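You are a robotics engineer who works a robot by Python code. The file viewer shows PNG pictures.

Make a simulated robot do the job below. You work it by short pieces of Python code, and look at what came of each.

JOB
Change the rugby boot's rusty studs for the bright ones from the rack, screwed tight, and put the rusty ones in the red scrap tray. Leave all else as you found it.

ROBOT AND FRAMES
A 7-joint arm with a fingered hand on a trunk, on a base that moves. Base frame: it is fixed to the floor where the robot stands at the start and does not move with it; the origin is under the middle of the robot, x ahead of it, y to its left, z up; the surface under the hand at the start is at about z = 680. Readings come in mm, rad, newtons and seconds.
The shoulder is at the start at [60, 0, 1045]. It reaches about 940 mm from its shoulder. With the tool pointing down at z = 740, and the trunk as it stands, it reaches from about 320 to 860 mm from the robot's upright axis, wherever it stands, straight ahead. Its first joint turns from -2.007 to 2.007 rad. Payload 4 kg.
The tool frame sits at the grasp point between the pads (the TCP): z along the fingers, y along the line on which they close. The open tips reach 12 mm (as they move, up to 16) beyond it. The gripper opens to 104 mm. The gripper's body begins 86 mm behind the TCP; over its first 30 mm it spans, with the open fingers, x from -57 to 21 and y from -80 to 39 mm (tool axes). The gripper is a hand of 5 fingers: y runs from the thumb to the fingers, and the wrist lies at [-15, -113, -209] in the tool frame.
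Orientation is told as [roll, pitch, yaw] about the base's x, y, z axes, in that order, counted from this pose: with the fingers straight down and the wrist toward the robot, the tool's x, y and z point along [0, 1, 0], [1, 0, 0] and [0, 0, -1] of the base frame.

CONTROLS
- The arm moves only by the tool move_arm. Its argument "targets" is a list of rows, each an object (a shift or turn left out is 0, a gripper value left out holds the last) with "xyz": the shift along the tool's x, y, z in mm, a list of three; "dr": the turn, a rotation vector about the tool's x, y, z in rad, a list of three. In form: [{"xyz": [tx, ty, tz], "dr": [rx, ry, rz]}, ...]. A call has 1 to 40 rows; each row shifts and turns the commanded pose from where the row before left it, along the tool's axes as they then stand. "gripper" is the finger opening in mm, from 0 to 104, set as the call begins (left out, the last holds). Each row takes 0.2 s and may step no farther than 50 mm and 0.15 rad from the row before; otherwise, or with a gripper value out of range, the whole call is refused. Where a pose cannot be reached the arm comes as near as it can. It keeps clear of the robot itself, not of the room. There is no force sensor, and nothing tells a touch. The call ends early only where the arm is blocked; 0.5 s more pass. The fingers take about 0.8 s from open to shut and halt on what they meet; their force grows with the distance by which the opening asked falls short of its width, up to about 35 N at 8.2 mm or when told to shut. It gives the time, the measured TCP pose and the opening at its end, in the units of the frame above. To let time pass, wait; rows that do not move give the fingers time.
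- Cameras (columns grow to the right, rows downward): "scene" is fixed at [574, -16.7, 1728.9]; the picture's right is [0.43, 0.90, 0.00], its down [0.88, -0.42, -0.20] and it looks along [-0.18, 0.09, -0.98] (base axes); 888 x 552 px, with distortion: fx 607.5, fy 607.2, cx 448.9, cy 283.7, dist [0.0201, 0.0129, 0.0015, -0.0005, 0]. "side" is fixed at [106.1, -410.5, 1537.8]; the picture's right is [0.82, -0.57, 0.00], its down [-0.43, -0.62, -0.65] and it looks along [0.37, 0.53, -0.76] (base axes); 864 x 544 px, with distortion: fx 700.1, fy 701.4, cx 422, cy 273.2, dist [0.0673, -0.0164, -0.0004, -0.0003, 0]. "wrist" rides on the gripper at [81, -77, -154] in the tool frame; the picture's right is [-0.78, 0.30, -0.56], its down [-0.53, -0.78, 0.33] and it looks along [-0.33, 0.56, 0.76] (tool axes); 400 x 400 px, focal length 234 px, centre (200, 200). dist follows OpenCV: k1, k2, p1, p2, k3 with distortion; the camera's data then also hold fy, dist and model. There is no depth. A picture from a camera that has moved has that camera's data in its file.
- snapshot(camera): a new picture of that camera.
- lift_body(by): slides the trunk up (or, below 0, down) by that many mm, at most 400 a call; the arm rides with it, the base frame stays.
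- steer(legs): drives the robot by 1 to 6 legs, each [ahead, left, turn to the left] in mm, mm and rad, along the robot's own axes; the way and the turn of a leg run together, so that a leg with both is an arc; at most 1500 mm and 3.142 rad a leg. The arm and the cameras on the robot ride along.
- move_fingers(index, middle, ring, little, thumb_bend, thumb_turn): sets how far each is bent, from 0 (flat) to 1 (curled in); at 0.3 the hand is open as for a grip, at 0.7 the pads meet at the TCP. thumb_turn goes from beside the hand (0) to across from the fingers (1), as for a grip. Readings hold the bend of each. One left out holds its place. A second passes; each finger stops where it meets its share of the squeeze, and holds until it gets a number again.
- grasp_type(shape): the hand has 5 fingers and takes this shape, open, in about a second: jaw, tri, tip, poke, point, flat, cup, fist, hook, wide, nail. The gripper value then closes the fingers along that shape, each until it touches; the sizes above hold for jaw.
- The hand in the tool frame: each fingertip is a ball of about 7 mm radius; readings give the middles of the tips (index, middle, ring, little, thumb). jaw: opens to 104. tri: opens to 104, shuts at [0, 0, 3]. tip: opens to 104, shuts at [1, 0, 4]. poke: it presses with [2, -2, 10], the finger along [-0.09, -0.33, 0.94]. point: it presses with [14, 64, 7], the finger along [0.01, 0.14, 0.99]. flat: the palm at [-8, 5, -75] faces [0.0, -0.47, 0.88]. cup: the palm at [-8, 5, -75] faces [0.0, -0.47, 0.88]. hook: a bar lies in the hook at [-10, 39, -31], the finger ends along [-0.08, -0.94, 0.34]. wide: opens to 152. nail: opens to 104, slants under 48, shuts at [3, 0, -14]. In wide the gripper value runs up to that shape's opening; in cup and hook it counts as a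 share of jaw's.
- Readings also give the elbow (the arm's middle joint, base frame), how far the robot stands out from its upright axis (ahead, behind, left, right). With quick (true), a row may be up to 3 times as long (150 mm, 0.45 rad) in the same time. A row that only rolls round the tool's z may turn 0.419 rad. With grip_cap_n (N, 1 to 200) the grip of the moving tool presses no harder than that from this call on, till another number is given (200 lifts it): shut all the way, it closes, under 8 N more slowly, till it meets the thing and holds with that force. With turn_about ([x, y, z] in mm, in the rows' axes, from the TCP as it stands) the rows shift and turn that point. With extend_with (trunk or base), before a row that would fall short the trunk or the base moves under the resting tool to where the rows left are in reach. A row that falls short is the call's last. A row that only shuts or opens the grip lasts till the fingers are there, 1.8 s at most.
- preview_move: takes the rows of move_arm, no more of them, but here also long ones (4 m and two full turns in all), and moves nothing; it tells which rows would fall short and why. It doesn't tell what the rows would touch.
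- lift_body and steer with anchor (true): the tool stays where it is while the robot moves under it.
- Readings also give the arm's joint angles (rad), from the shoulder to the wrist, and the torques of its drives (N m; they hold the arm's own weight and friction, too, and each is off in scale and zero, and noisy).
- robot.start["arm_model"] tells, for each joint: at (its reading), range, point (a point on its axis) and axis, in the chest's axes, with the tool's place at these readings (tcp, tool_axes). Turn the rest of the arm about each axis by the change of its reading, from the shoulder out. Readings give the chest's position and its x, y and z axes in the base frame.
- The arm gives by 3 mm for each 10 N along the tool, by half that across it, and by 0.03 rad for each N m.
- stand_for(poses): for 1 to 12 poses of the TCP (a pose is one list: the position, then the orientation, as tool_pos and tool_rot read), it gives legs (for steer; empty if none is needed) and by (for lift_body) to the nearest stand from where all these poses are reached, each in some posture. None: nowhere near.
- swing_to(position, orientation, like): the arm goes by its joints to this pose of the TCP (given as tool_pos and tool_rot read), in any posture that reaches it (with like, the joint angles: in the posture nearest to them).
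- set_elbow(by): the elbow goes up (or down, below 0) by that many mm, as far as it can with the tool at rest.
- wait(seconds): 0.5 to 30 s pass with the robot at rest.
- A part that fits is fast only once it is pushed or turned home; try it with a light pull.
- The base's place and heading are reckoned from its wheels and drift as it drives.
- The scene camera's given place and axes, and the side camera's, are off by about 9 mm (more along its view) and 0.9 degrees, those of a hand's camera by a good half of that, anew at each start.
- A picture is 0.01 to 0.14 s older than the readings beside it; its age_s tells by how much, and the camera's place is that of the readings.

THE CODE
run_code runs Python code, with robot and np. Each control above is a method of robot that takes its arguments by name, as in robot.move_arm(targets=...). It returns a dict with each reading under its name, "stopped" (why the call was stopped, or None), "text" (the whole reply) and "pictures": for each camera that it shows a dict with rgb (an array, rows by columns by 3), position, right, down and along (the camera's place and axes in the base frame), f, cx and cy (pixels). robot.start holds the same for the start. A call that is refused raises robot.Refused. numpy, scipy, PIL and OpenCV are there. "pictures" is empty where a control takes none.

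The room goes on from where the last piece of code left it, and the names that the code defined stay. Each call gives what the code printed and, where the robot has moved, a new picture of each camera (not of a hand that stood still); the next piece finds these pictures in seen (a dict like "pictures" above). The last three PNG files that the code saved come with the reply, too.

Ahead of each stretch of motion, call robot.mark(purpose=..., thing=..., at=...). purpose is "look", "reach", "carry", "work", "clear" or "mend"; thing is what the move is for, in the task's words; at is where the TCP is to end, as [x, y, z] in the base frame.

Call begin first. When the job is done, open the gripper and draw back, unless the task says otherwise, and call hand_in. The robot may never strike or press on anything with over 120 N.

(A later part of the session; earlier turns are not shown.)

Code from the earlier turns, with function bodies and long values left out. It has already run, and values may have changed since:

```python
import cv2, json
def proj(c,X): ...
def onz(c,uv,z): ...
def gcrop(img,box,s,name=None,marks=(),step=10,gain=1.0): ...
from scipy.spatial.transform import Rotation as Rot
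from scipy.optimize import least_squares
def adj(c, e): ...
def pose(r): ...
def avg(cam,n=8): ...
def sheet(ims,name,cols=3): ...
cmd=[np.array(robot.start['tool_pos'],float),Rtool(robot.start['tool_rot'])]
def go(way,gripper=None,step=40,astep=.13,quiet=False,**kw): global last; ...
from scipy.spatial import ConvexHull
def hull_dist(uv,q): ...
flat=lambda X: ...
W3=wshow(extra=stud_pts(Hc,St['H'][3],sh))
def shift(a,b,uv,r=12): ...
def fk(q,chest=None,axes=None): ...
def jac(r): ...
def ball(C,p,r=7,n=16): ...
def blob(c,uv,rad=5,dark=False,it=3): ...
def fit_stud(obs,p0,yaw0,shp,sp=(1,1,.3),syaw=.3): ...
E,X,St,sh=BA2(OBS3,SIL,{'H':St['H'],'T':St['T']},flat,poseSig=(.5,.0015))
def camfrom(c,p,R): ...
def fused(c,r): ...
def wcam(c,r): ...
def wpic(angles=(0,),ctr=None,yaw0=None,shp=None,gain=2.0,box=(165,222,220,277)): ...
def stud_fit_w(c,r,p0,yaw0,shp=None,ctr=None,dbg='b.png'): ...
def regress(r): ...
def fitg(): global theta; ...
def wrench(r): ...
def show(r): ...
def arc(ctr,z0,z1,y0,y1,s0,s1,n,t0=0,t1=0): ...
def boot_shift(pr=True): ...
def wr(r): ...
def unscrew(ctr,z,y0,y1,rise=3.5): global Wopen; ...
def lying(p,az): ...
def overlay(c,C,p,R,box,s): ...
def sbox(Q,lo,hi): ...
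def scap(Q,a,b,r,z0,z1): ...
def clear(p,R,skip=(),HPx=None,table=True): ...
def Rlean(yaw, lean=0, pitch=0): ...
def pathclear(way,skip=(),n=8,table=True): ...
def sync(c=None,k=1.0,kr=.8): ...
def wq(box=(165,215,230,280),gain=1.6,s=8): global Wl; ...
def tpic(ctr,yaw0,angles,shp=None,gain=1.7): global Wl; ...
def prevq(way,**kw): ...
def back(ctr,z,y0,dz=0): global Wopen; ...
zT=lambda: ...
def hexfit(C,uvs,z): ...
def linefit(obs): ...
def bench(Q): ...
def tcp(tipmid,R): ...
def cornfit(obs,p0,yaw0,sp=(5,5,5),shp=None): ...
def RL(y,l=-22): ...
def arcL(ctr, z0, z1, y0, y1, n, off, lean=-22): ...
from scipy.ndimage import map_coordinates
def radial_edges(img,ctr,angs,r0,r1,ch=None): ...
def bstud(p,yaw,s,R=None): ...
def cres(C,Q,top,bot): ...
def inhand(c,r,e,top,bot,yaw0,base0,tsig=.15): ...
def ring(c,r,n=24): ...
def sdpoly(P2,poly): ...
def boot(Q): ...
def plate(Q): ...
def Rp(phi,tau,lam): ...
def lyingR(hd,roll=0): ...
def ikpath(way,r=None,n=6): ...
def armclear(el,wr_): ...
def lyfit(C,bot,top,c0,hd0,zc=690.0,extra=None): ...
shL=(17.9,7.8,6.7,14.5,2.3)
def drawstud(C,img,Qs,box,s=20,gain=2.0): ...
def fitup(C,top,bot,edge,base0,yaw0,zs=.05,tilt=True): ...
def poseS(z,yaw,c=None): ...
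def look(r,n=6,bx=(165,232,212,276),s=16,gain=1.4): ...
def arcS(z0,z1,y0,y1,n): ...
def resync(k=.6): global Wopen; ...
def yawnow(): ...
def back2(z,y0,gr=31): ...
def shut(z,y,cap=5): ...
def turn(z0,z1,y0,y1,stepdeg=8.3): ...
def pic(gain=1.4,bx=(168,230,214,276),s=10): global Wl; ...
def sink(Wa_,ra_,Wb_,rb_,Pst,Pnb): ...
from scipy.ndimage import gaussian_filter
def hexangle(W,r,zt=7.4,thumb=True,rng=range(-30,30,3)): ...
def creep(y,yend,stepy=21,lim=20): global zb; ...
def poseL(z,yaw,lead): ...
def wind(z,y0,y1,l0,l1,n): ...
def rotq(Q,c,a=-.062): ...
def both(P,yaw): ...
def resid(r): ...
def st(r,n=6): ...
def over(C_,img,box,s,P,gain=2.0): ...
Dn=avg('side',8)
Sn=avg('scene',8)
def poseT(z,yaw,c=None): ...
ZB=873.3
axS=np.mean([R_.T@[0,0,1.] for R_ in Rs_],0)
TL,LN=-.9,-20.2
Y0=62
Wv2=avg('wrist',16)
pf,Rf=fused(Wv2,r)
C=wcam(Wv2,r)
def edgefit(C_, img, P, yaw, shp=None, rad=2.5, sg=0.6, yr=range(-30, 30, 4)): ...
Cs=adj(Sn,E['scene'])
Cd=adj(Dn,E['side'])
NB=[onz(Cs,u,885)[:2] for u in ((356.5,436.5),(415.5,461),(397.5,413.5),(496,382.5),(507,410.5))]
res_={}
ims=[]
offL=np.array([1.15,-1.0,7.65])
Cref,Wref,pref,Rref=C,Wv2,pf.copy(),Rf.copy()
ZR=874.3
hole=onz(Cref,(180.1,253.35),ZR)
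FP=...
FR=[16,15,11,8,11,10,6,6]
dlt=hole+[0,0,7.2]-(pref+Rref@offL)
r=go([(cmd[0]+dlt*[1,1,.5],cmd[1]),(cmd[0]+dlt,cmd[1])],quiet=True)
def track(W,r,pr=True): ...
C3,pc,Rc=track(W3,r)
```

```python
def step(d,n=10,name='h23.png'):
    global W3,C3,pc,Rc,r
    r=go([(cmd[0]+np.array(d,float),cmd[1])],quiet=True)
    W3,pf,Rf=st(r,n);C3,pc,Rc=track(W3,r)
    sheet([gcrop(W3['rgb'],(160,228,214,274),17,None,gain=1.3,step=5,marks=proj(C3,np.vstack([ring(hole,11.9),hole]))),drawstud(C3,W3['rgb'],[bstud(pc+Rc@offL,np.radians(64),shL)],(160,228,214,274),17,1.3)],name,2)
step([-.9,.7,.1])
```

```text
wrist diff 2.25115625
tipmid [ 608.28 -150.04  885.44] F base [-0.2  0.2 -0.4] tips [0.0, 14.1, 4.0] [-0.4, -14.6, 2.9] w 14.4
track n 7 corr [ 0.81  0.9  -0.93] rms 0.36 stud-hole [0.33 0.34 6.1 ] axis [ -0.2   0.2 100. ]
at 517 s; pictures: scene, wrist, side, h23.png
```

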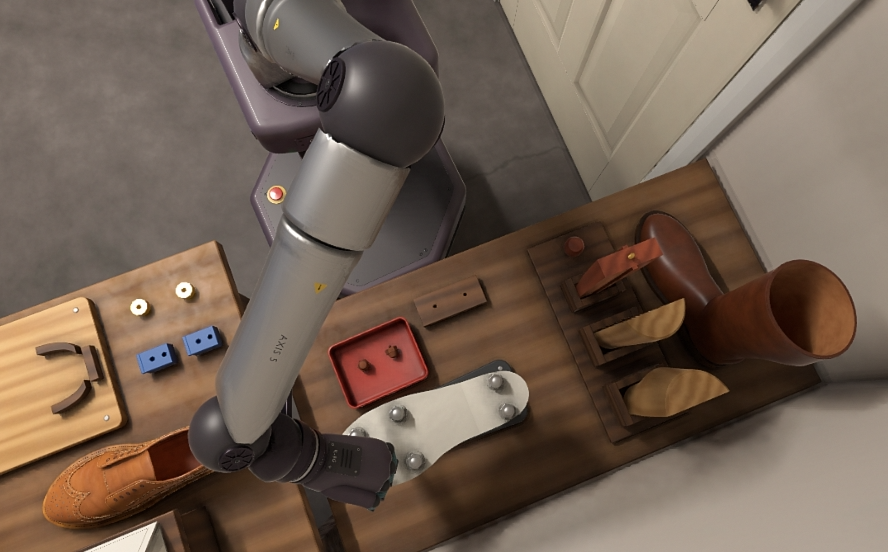

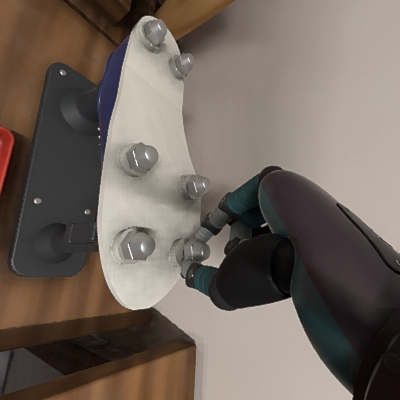

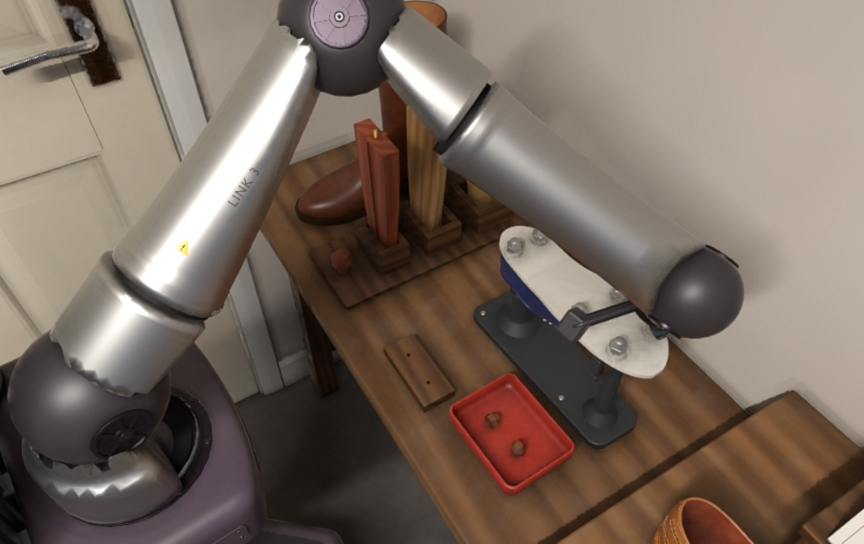

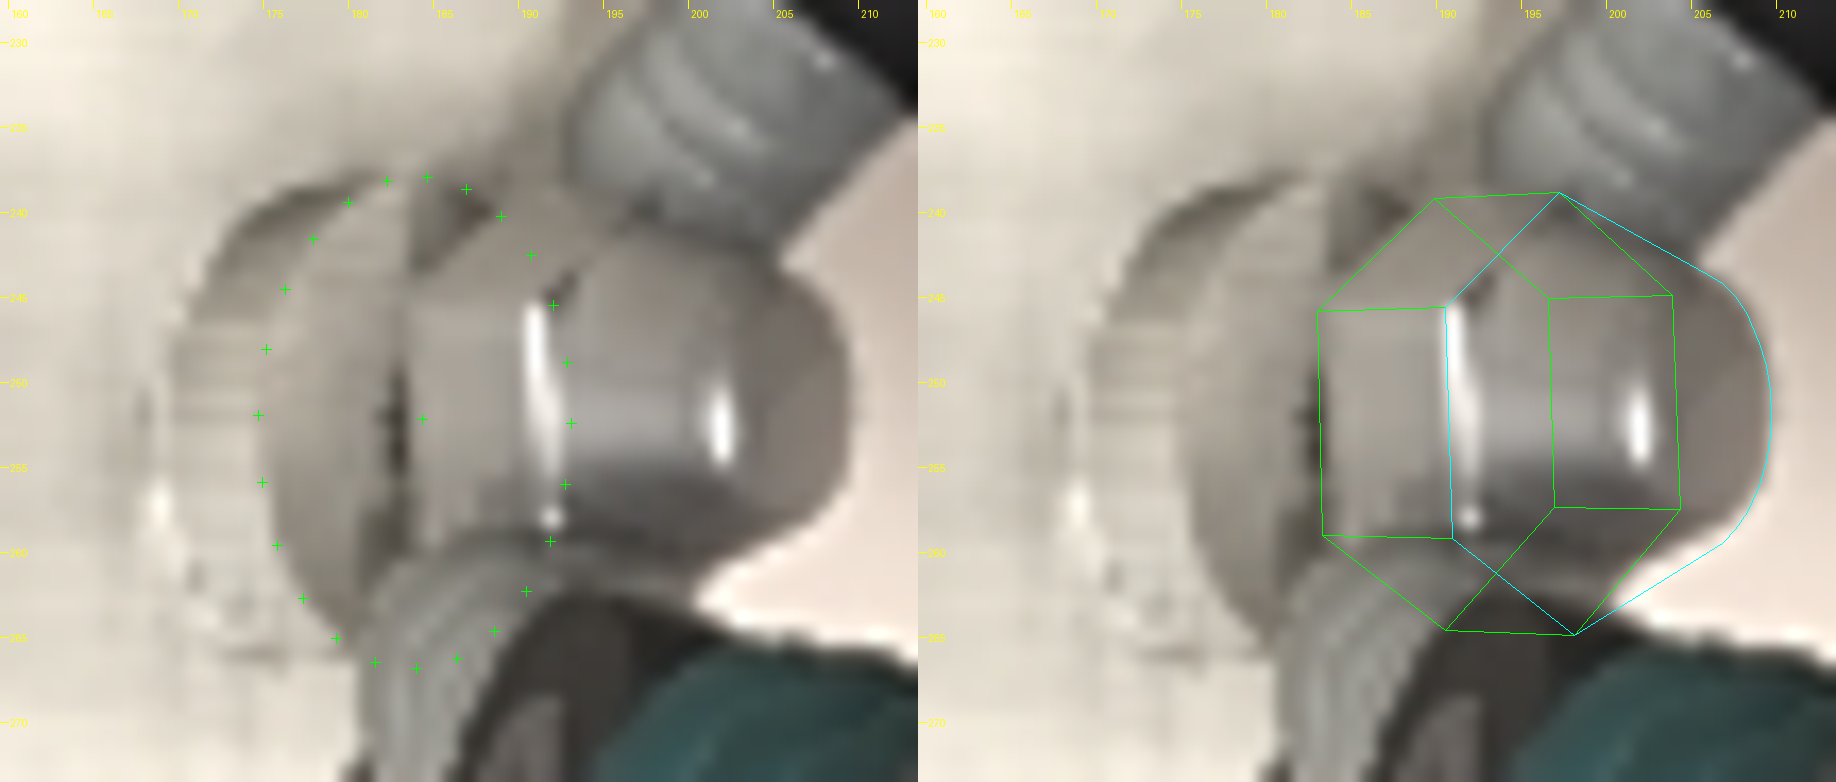

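```python
step([-.1,-.1,-1.6],name='h24.png')
```

```text
wrist diff 6.05414375
tipmid [ 608.07 -150.11  882.86] F base [ 0.3 -0.4 -1.6] tips [0.0, 14.1, 4.0] [-0.4, -14.6, 2.9] w 14.4
track n 7 corr [0.52 0.77 0.27] rms 0.41 stud-hole [-0.18  0.14  4.72] axis [ -0.2   0.2 100. ]
at 517 s; pictures: scene, wrist, side, h24.png
```

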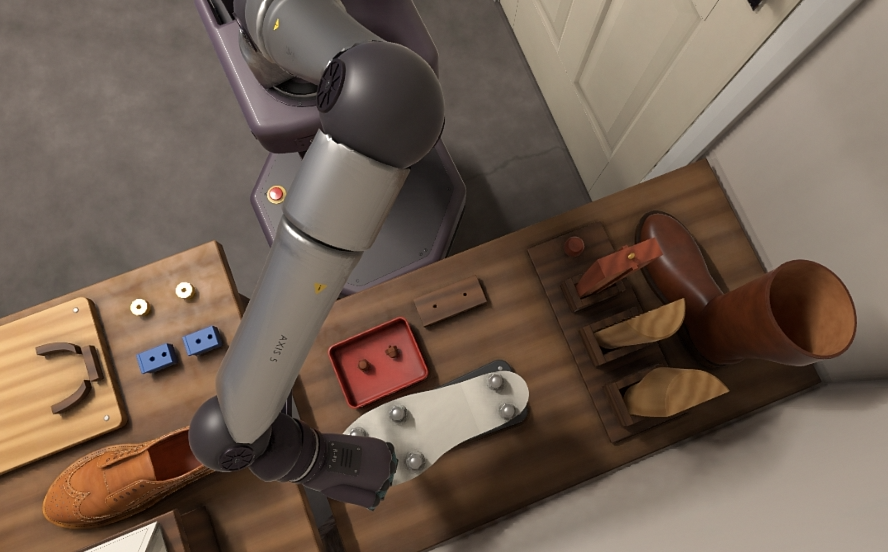

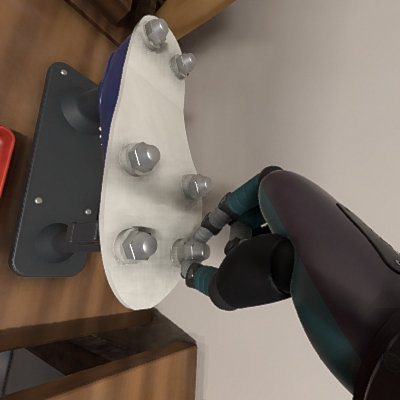

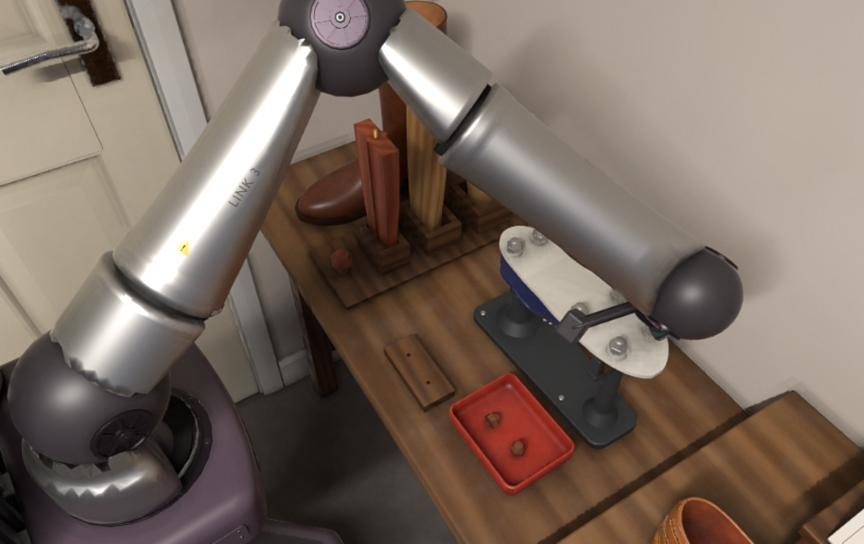

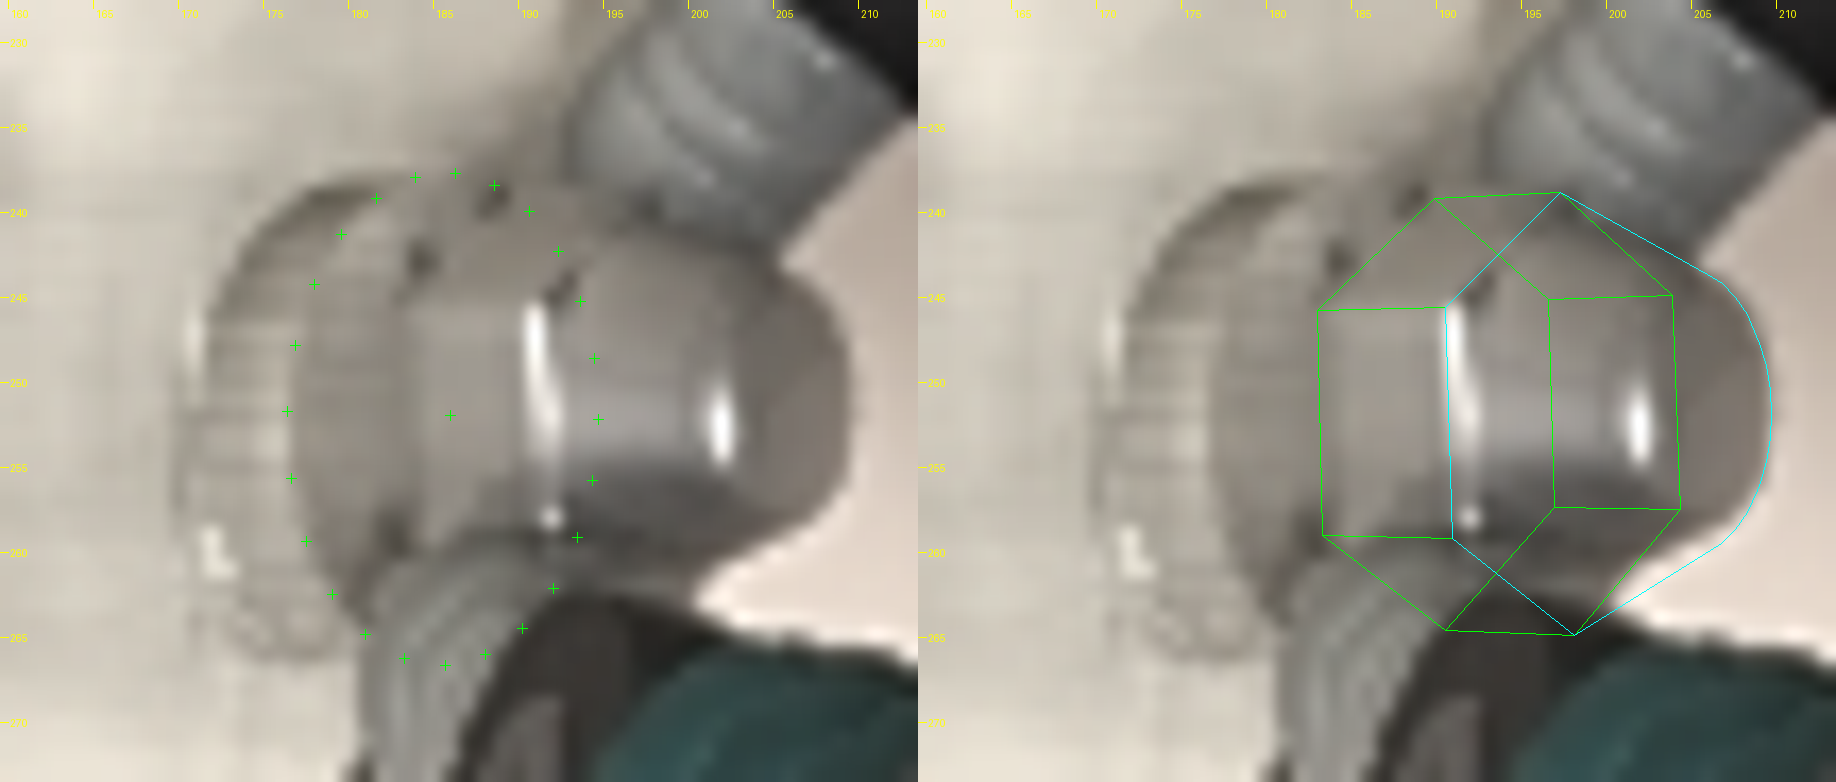

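```python
step([.3,-.05,-.9],name='h25.png')
```

```text
wrist diff 3.995991666666667
tipmid [ 608.41 -150.42  882.35] F base [ 0.1  0.5 -0.8] tips [0.0, 14.1, 4.0] [-0.4, -14.6, 2.9] w 14.4
track n 7 corr [ 0.99  1.11 -0.11] rms 0.39 stud-hole [0.63 0.18 3.83] axis [ -0.1   0.2 100. ]
at 518 s; pictures: scene, wrist, side, h25.png
```

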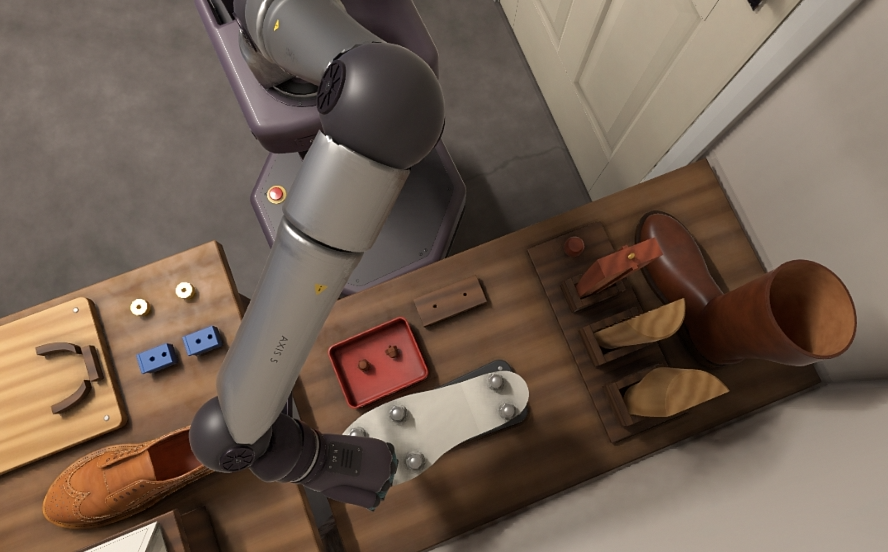

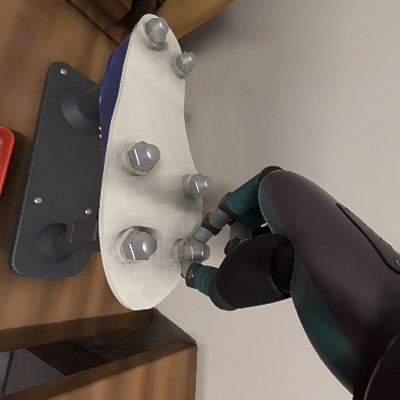

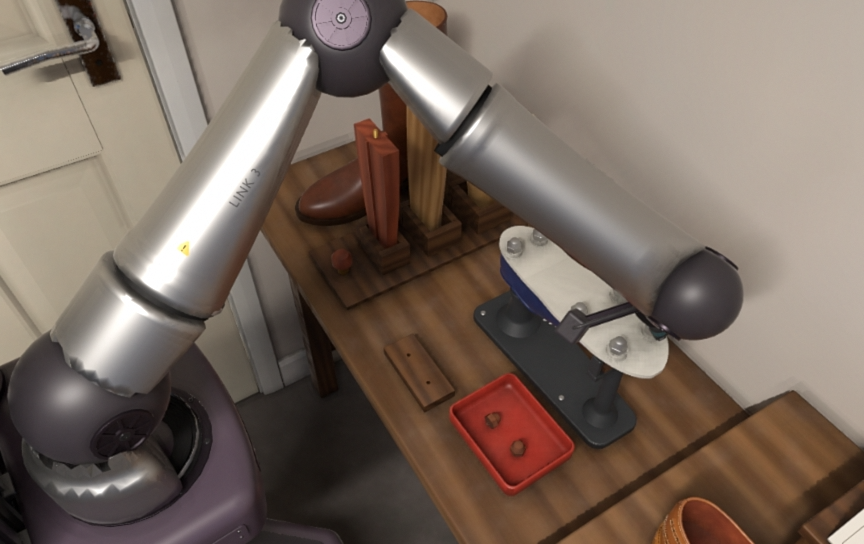

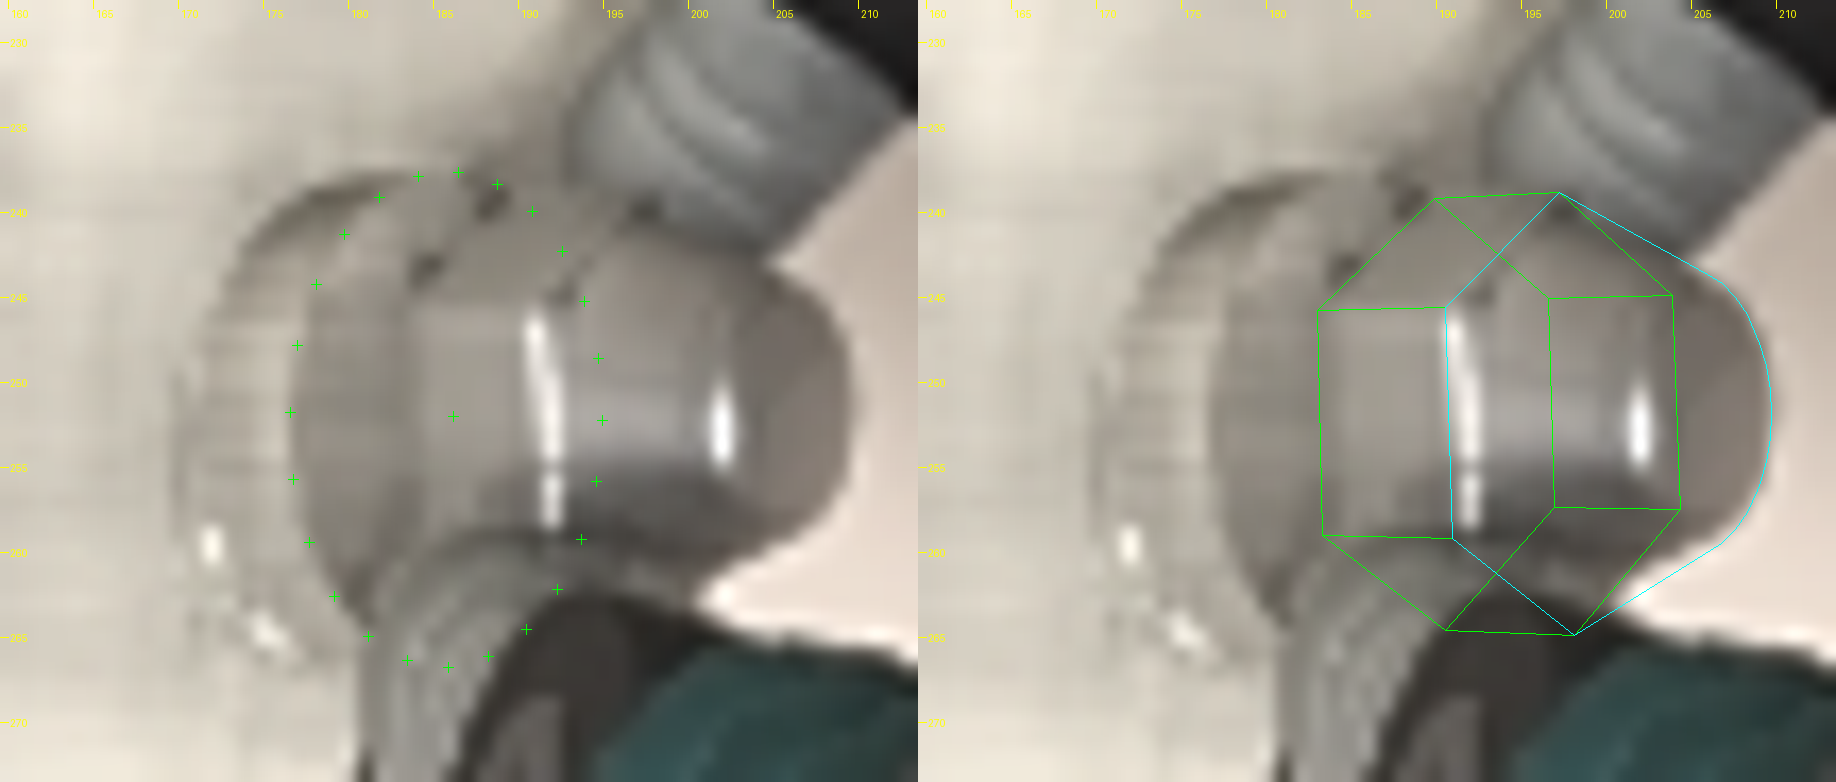

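```python
W3b=W3
step([0,0,-.6],name='h26.png')
for nm,u,rad in (('dome',(205,251),6),('hex',(187,249),5),('index',(203,233),7),('thumb',(190,268),7)): print(nm,shift(Wv2,W3b,u,rad),shift(Wv2,W3,u,rad))
```

```text
wrist diff 3.829160416666667
tipmid [ 608.47 -150.41  882.27] F base [ 0.2  0.7 -0.8] tips [0.0, 14.1, 4.0] [-0.4, -14.6, 2.9] w 14.4
track n 7 corr [ 1.14  1.11 -0.25] rms 0.4 stud-hole [0.84 0.18 3.6 ] axis [ -0.2   0.2 100. ]
dome (array([ 0.15, -0.33], dtype=float32), 0.79) (array([ 0.14, -0.35], dtype=float32), 0.799)
hex None None
index (array([0.44, 0.15], dtype=float32), 0.958) (array([0.5 , 0.13], dtype=float32), 0.946)
thumb (array([ 0.04, -0.55], dtype=float32), 0.995) (array([ 0.07, -0.43], dtype=float32), 0.928)
at 518 s; pictures: scene, wrist, side, h26.png
```

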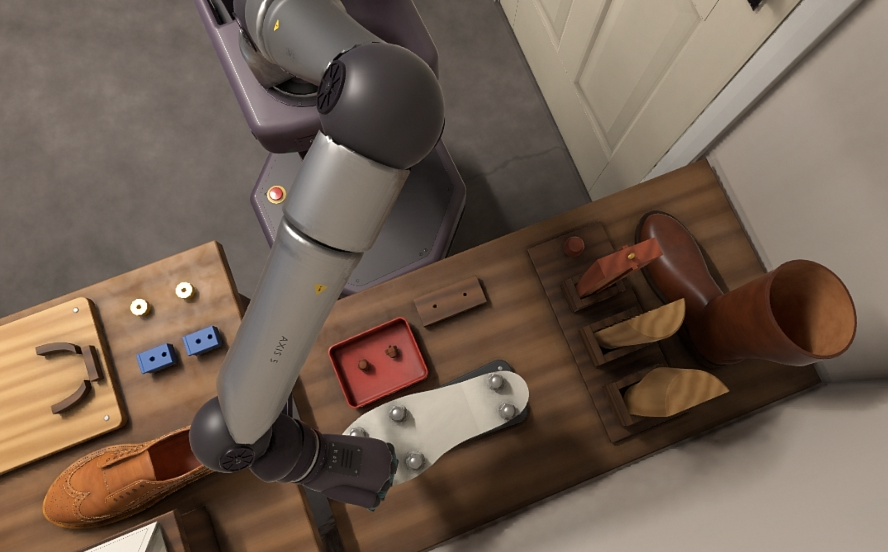

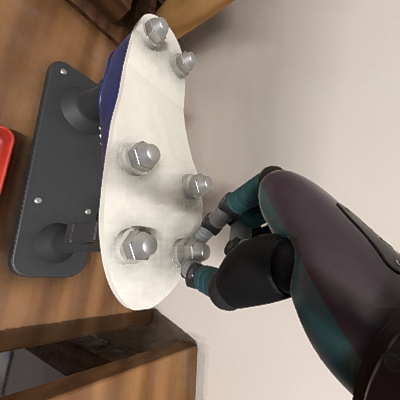

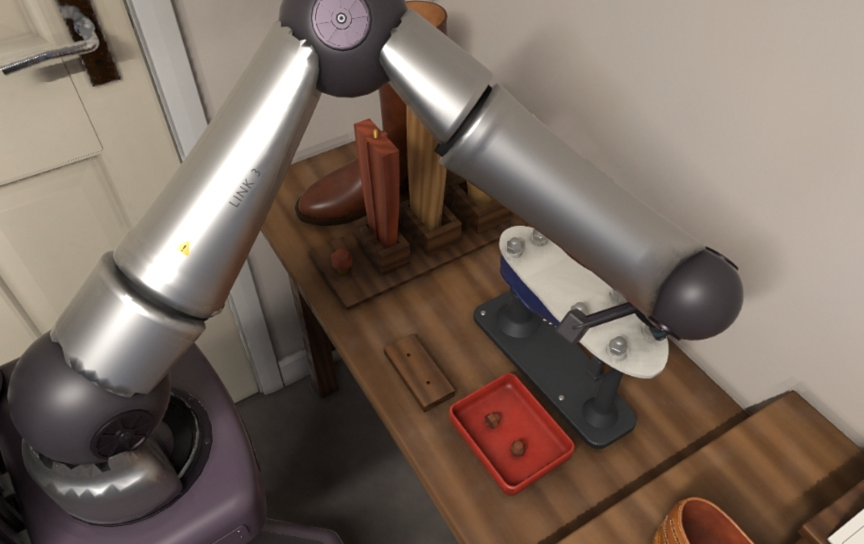

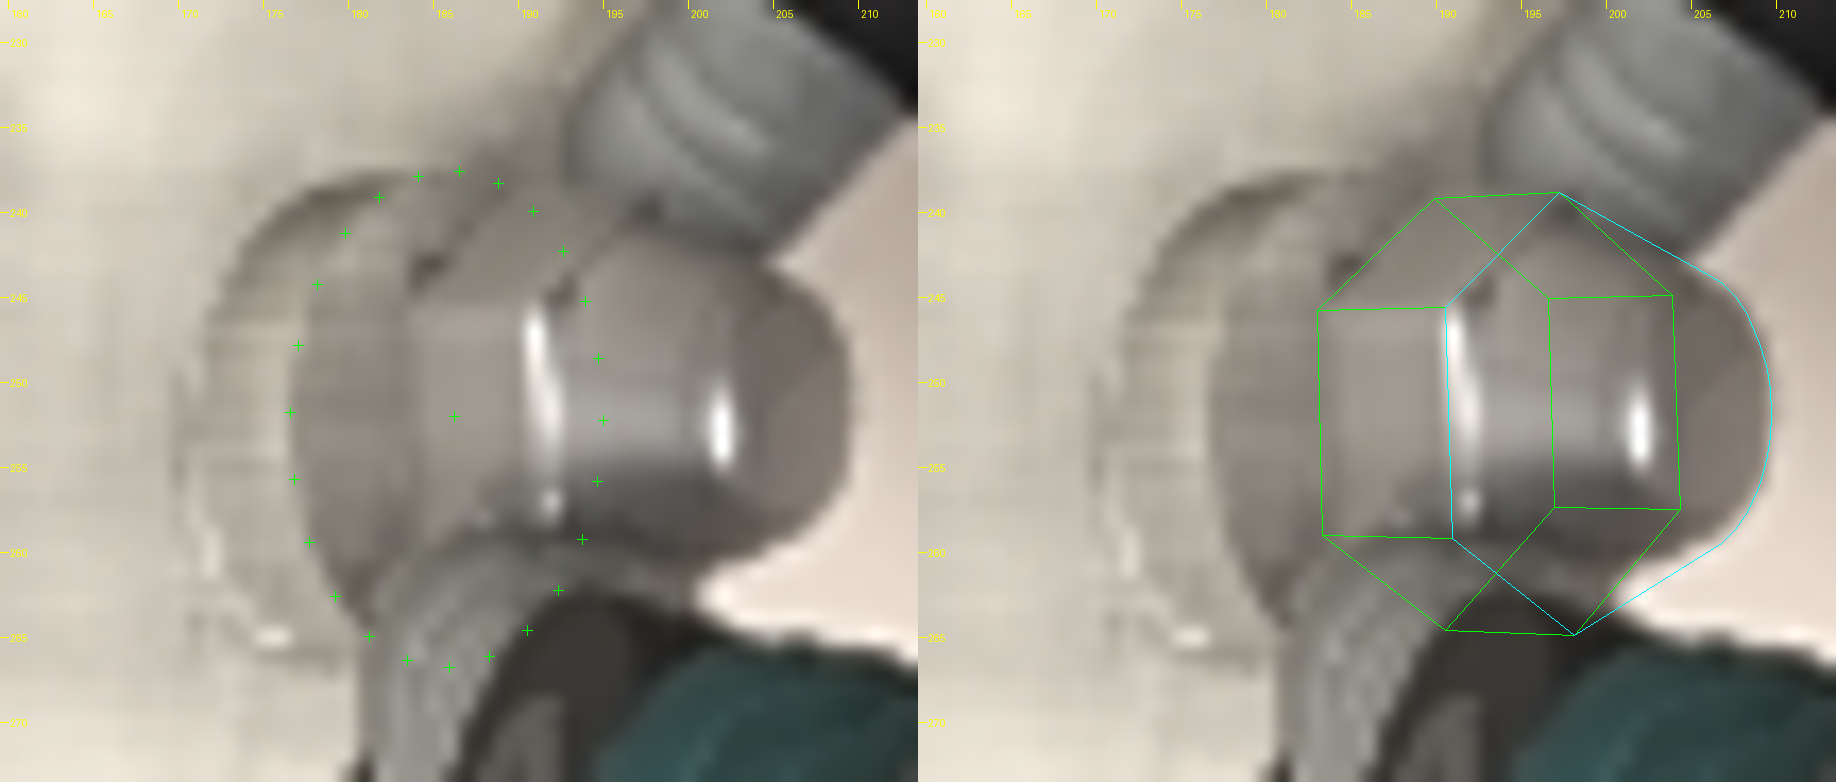

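```python
cc_=cmd[0]+cmd[1]@offL;print(cc_,Rot.from_matrix(cmd[1].T@Rp(Y0,TL,LN)).as_rotvec())
ctr=cc_[:2]+[-.2,-.1];zc=cc_[2]
def arcT(z0,z1,y0,y1,n): return [poseT(z0+(z1-z0)*i/n,y0+(y1-y0)*i/n)+(50,.15) for i in range(1,n+1)]
def turnT_(z0,z1,y0,y1,n,name):
    global W3,C3,pc,Rc,r
    r=go(arcT(z0,z1,y0,y1,n),quiet=True)
    W3,pf,Rf=st(r,8);C3=wcam(W3,r);print('base by pose',(pf+Rf@offL).round(2),'Tz %.2f'%wr(r)[1],'SHORT' if 'out of reach' in r['text'] else '')
    sheet([gcrop(W3['rgb'],(160,228,214,274),17,None,gain=1.3,step=5),drawstud(C3,W3['rgb'],[bstud(pf+Rf@offL,np.radians(y1+2),shL)],(160,228,214,274),17,1.3)],name,2)
robot.mark(purpose='work',thing='screw the bright stud into the toe socket',at=poseT(zc,26)[0].round().tolist())
turnT_(zc,zc-.2,Y0,26,9,'h27.png');zc-=.2
```

```text
[ 608.45 -150.68  877.89] [0. 0. 0.]
wrist diff 1.0179479166666667
tipmid [ 609.53 -150.18  881.64] F base [-1.   1.   1.5] tips [0.9, 14.0, 3.6] [0.8, -14.9, 4.1] w 11.0
base by pose [ 609.28 -150.63  877.53] Tz -0.13
at 521 s; pictures: scene, wrist, side, h27.png
```

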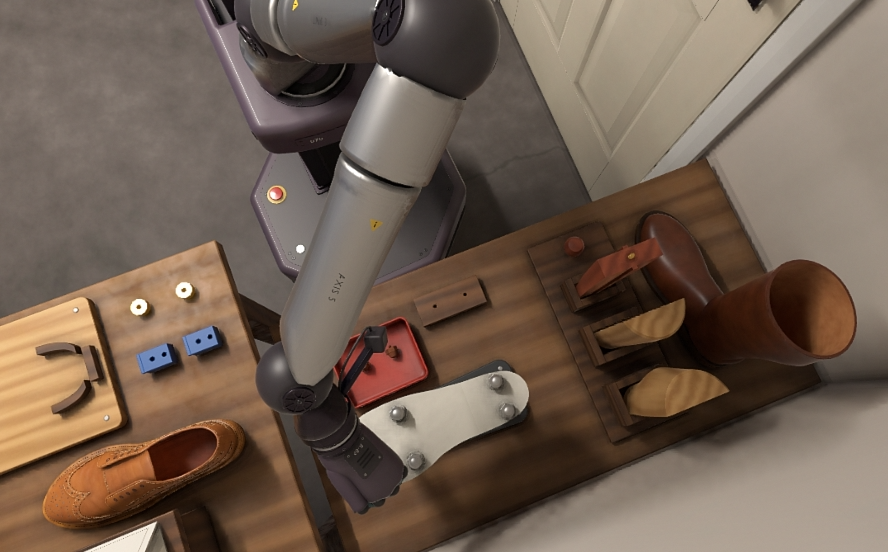

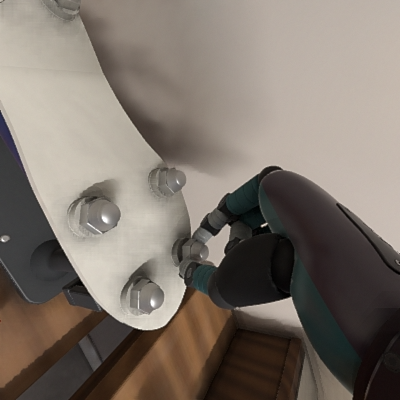

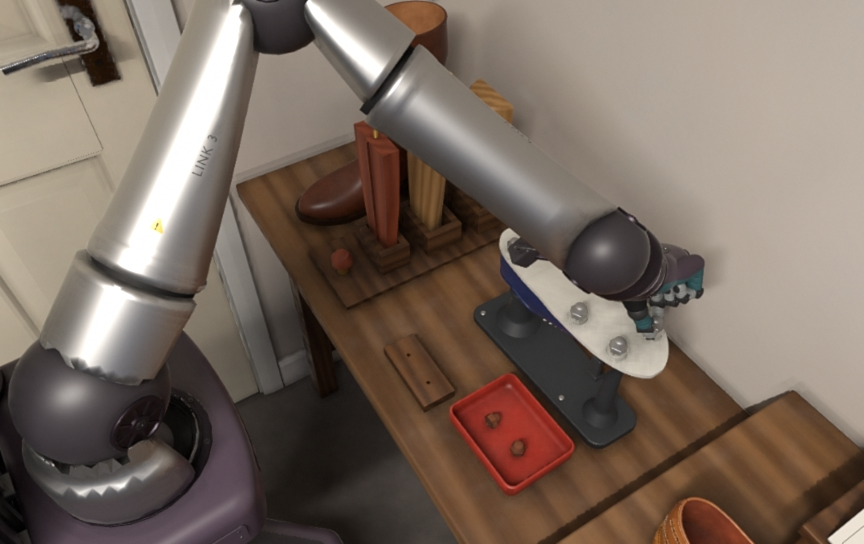

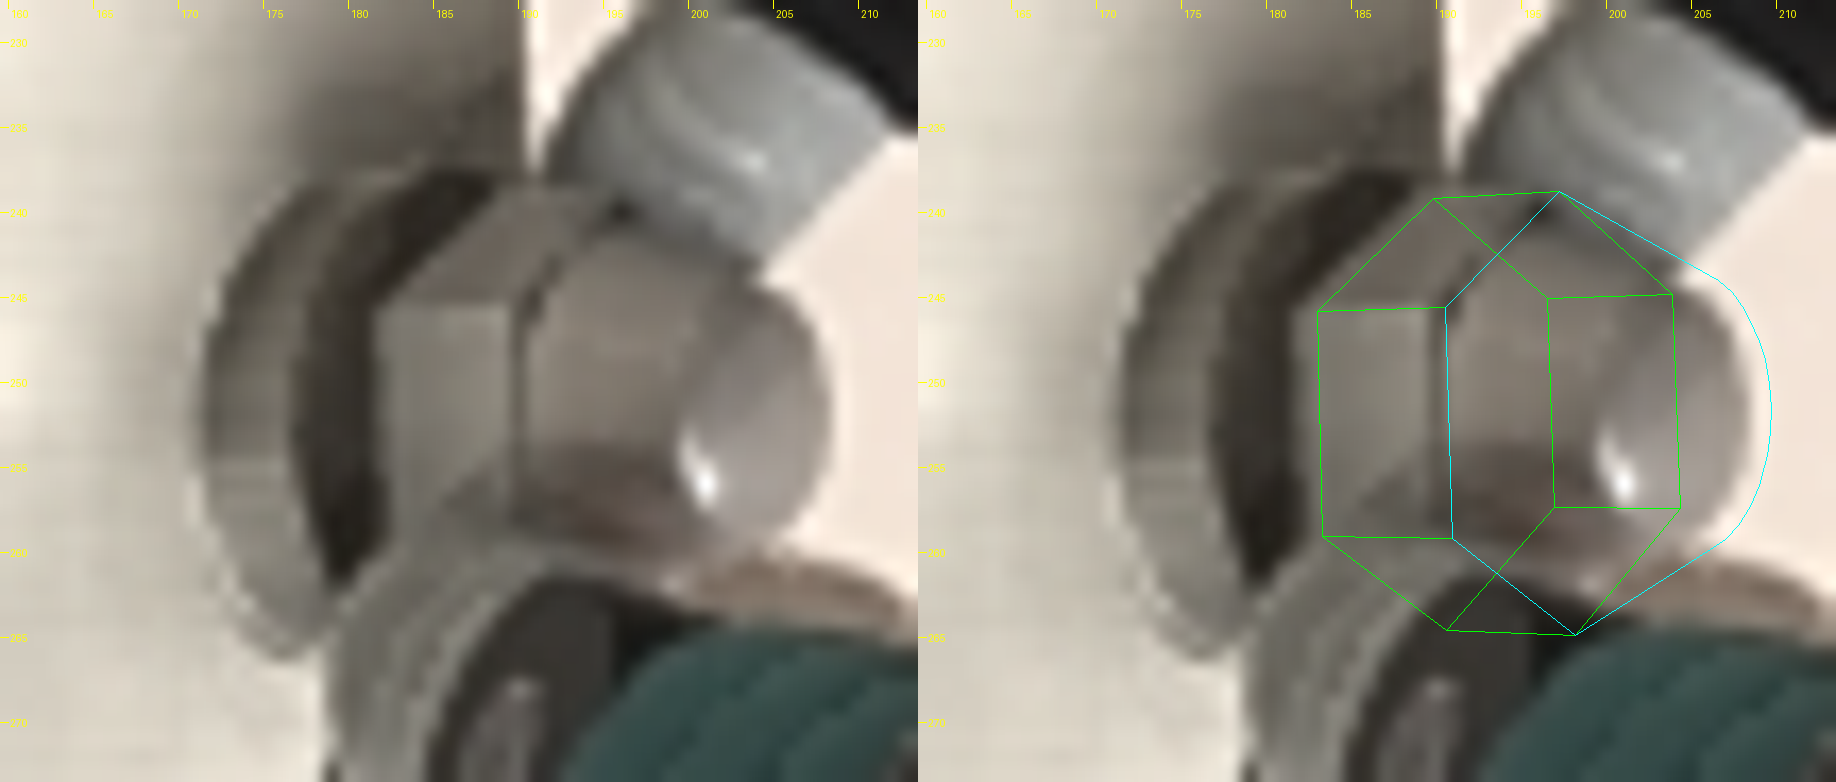

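```python
def arcC(z0,z1,y0,y1,n,c1):
    c0=ctr.copy();return [poseT(z0+(z1-z0)*i/n,y0+(y1-y0)*i/n,c0+(np.array(c1)-c0)*min(1,2*i/n))+(50,.15) for i in range(1,n+1)]
def turnC(z1,y0,y1,n,dc,name):
    global W3,C3,r,ctr,zc,D3
    c1=ctr+dc;r=go(arcC(zc,z1,y0,y1,n,c1),quiet=True);ctr=c1;zc=z1
    W3,pf,Rf=st(r,8);C3=wcam(W3,r);print('base by pose',(pf+Rf@offL).round(2),'Tz %.2f'%wr(r)[1],'SHORT' if 'out of reach' in r['text'] else '')
    D3=avg('side',6)
    sheet([drawstud(C3,W3['rgb'],[bstud(pf+Rf@offL,np.radians(y1+2),shL)],(160,228,214,274),17,1.3),gcrop(D3['rgb'],(632,305,676,345),19,None,gain=1.1,step=5)],name,2)
turnC(zc-.4,26,-20,9,[-.3,.5],'h28.png')
```

```text
wrist diff 10.042620833333334
tipmid [ 608.56 -149.02  881.26] F base [-0.7  0.9  1.6] tips [0.9, 14.0, 3.6] [1.6, -15.0, 2.7] w 10.9
base by pose [ 608.04 -149.15  877.15] Tz -0.13 
side diff 0.8387778288398693
at 523 s; pictures: scene, wrist, side, h28.png
```

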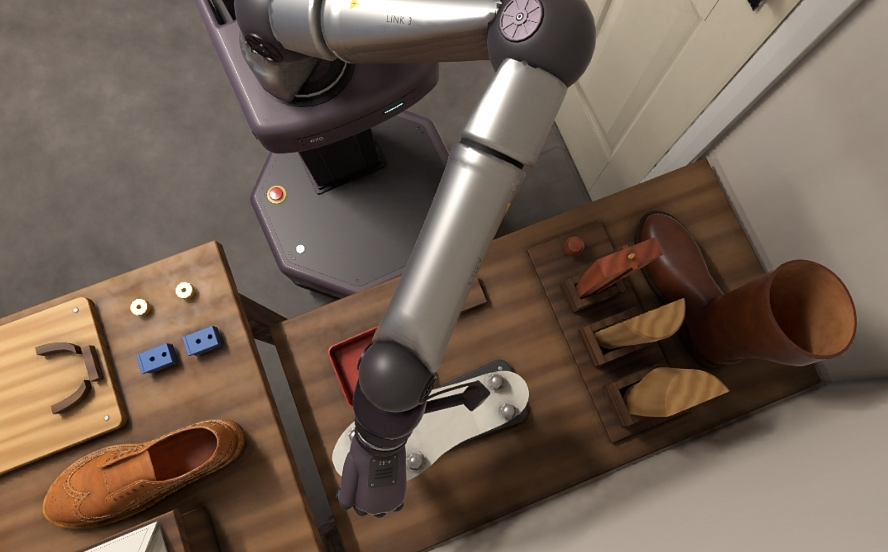

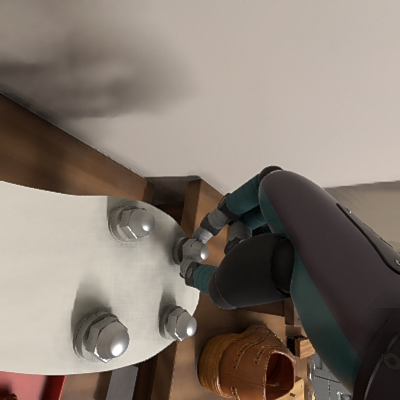

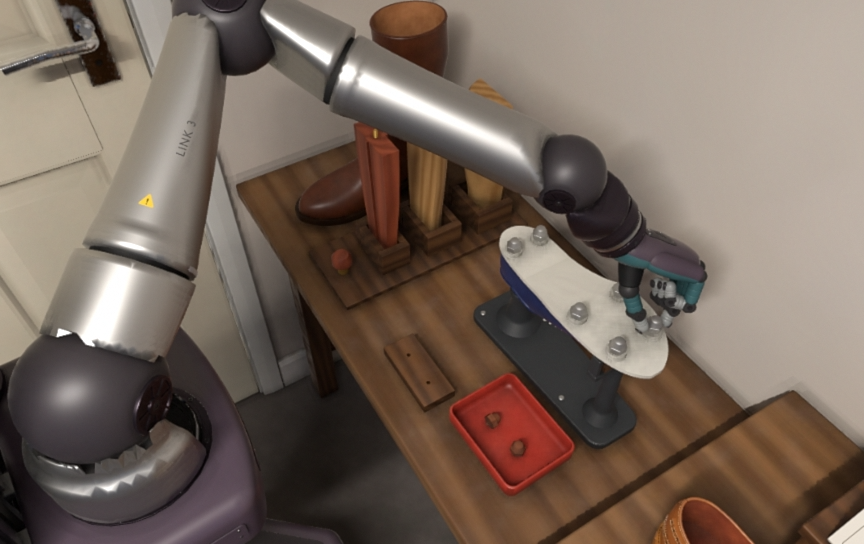

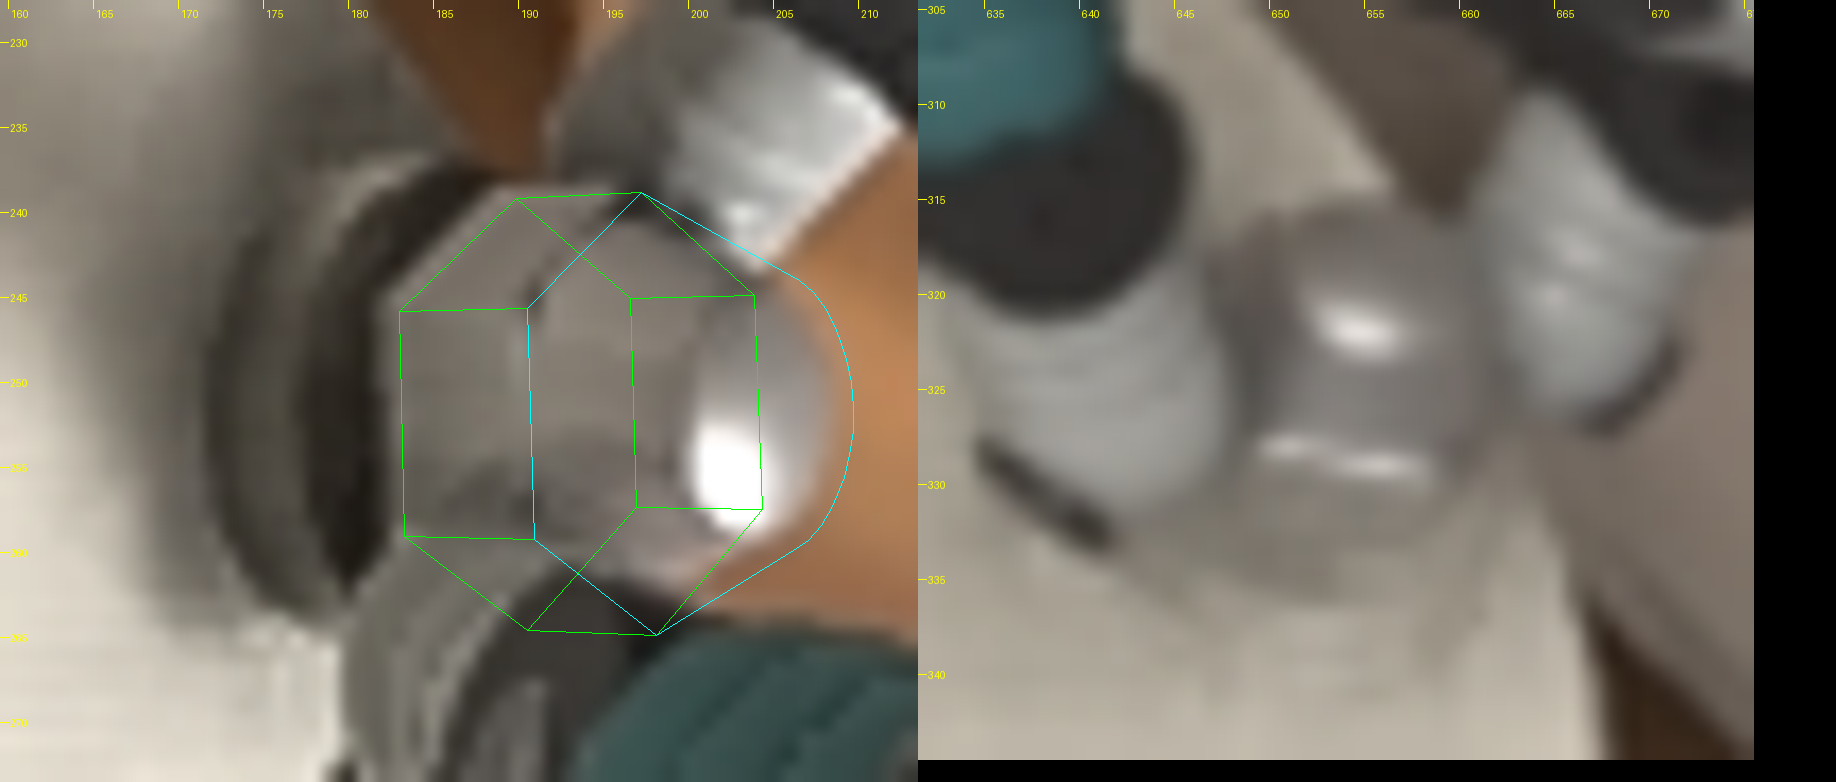

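```python
pathclear([poseT(zc,-45),poseT(zc,-70)],skip=('boot','bar'))
turnC(zc-.5,-20,-70,8,[0,0],'h29.png')
Wa,ra=W3,r
r=go([poseT(zc+2.2,-70)],quiet=True)
Wb,pf,Rf=st(r,8);Db=avg('side',6)
print('side shift: stud',shift(D3,Db,(655,322),5),'hand',shift(D3,Db,(668,270),12))
sheet([gcrop(Wa['rgb'],(160,228,214,274),15,None,gain=1.3,step=5),gcrop(Wb['rgb'],(160,228,214,274),15,None,gain=1.3,step=5),gcrop(D3['rgb'],(632,305,676,345),17,None,gain=1.1,step=5),gcrop(Db['rgb'],(632,305,676,345),17,None,gain=1.1,step=5)],'h30.png',2)
```

```text
seg [ 610. -150.  885.] (np.float64(0.12), ('studs', (11.5, 23)))
  seg [ 610. -151.  885.] (np.float64(1.0), ('studs', (14.3, 23)))
wrist diff 4.001785416666666
tipmid [ 607.18 -149.25  881.32] F base [ 0.3  3.2 -3.1] tips [-0.3, 15.6, 4.4] [1.7, -14.0, 3.0] w 11.6
base by pose [ 606.65 -149.16  877.21] Tz -0.02 SHORT
side diff 0.8408586090686274
wrist diff 8.922083333333333
tipmid [ 607.5  -148.74  881.7 ] F base [-0.5  5.2  0.2] tips [-0.1, 15.1, 5.5] [-0.5, -13.9, 3.0] w 11.5
side diff 0.8387842116013072
side shift: stud (array([-0.26, -0.34], dtype=float32), 0.904) hand (array([-0.12, -0.72], dtype=float32), 0.951)
at 525 s; pictures: scene, wrist, side, h29.png, h30.png
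```

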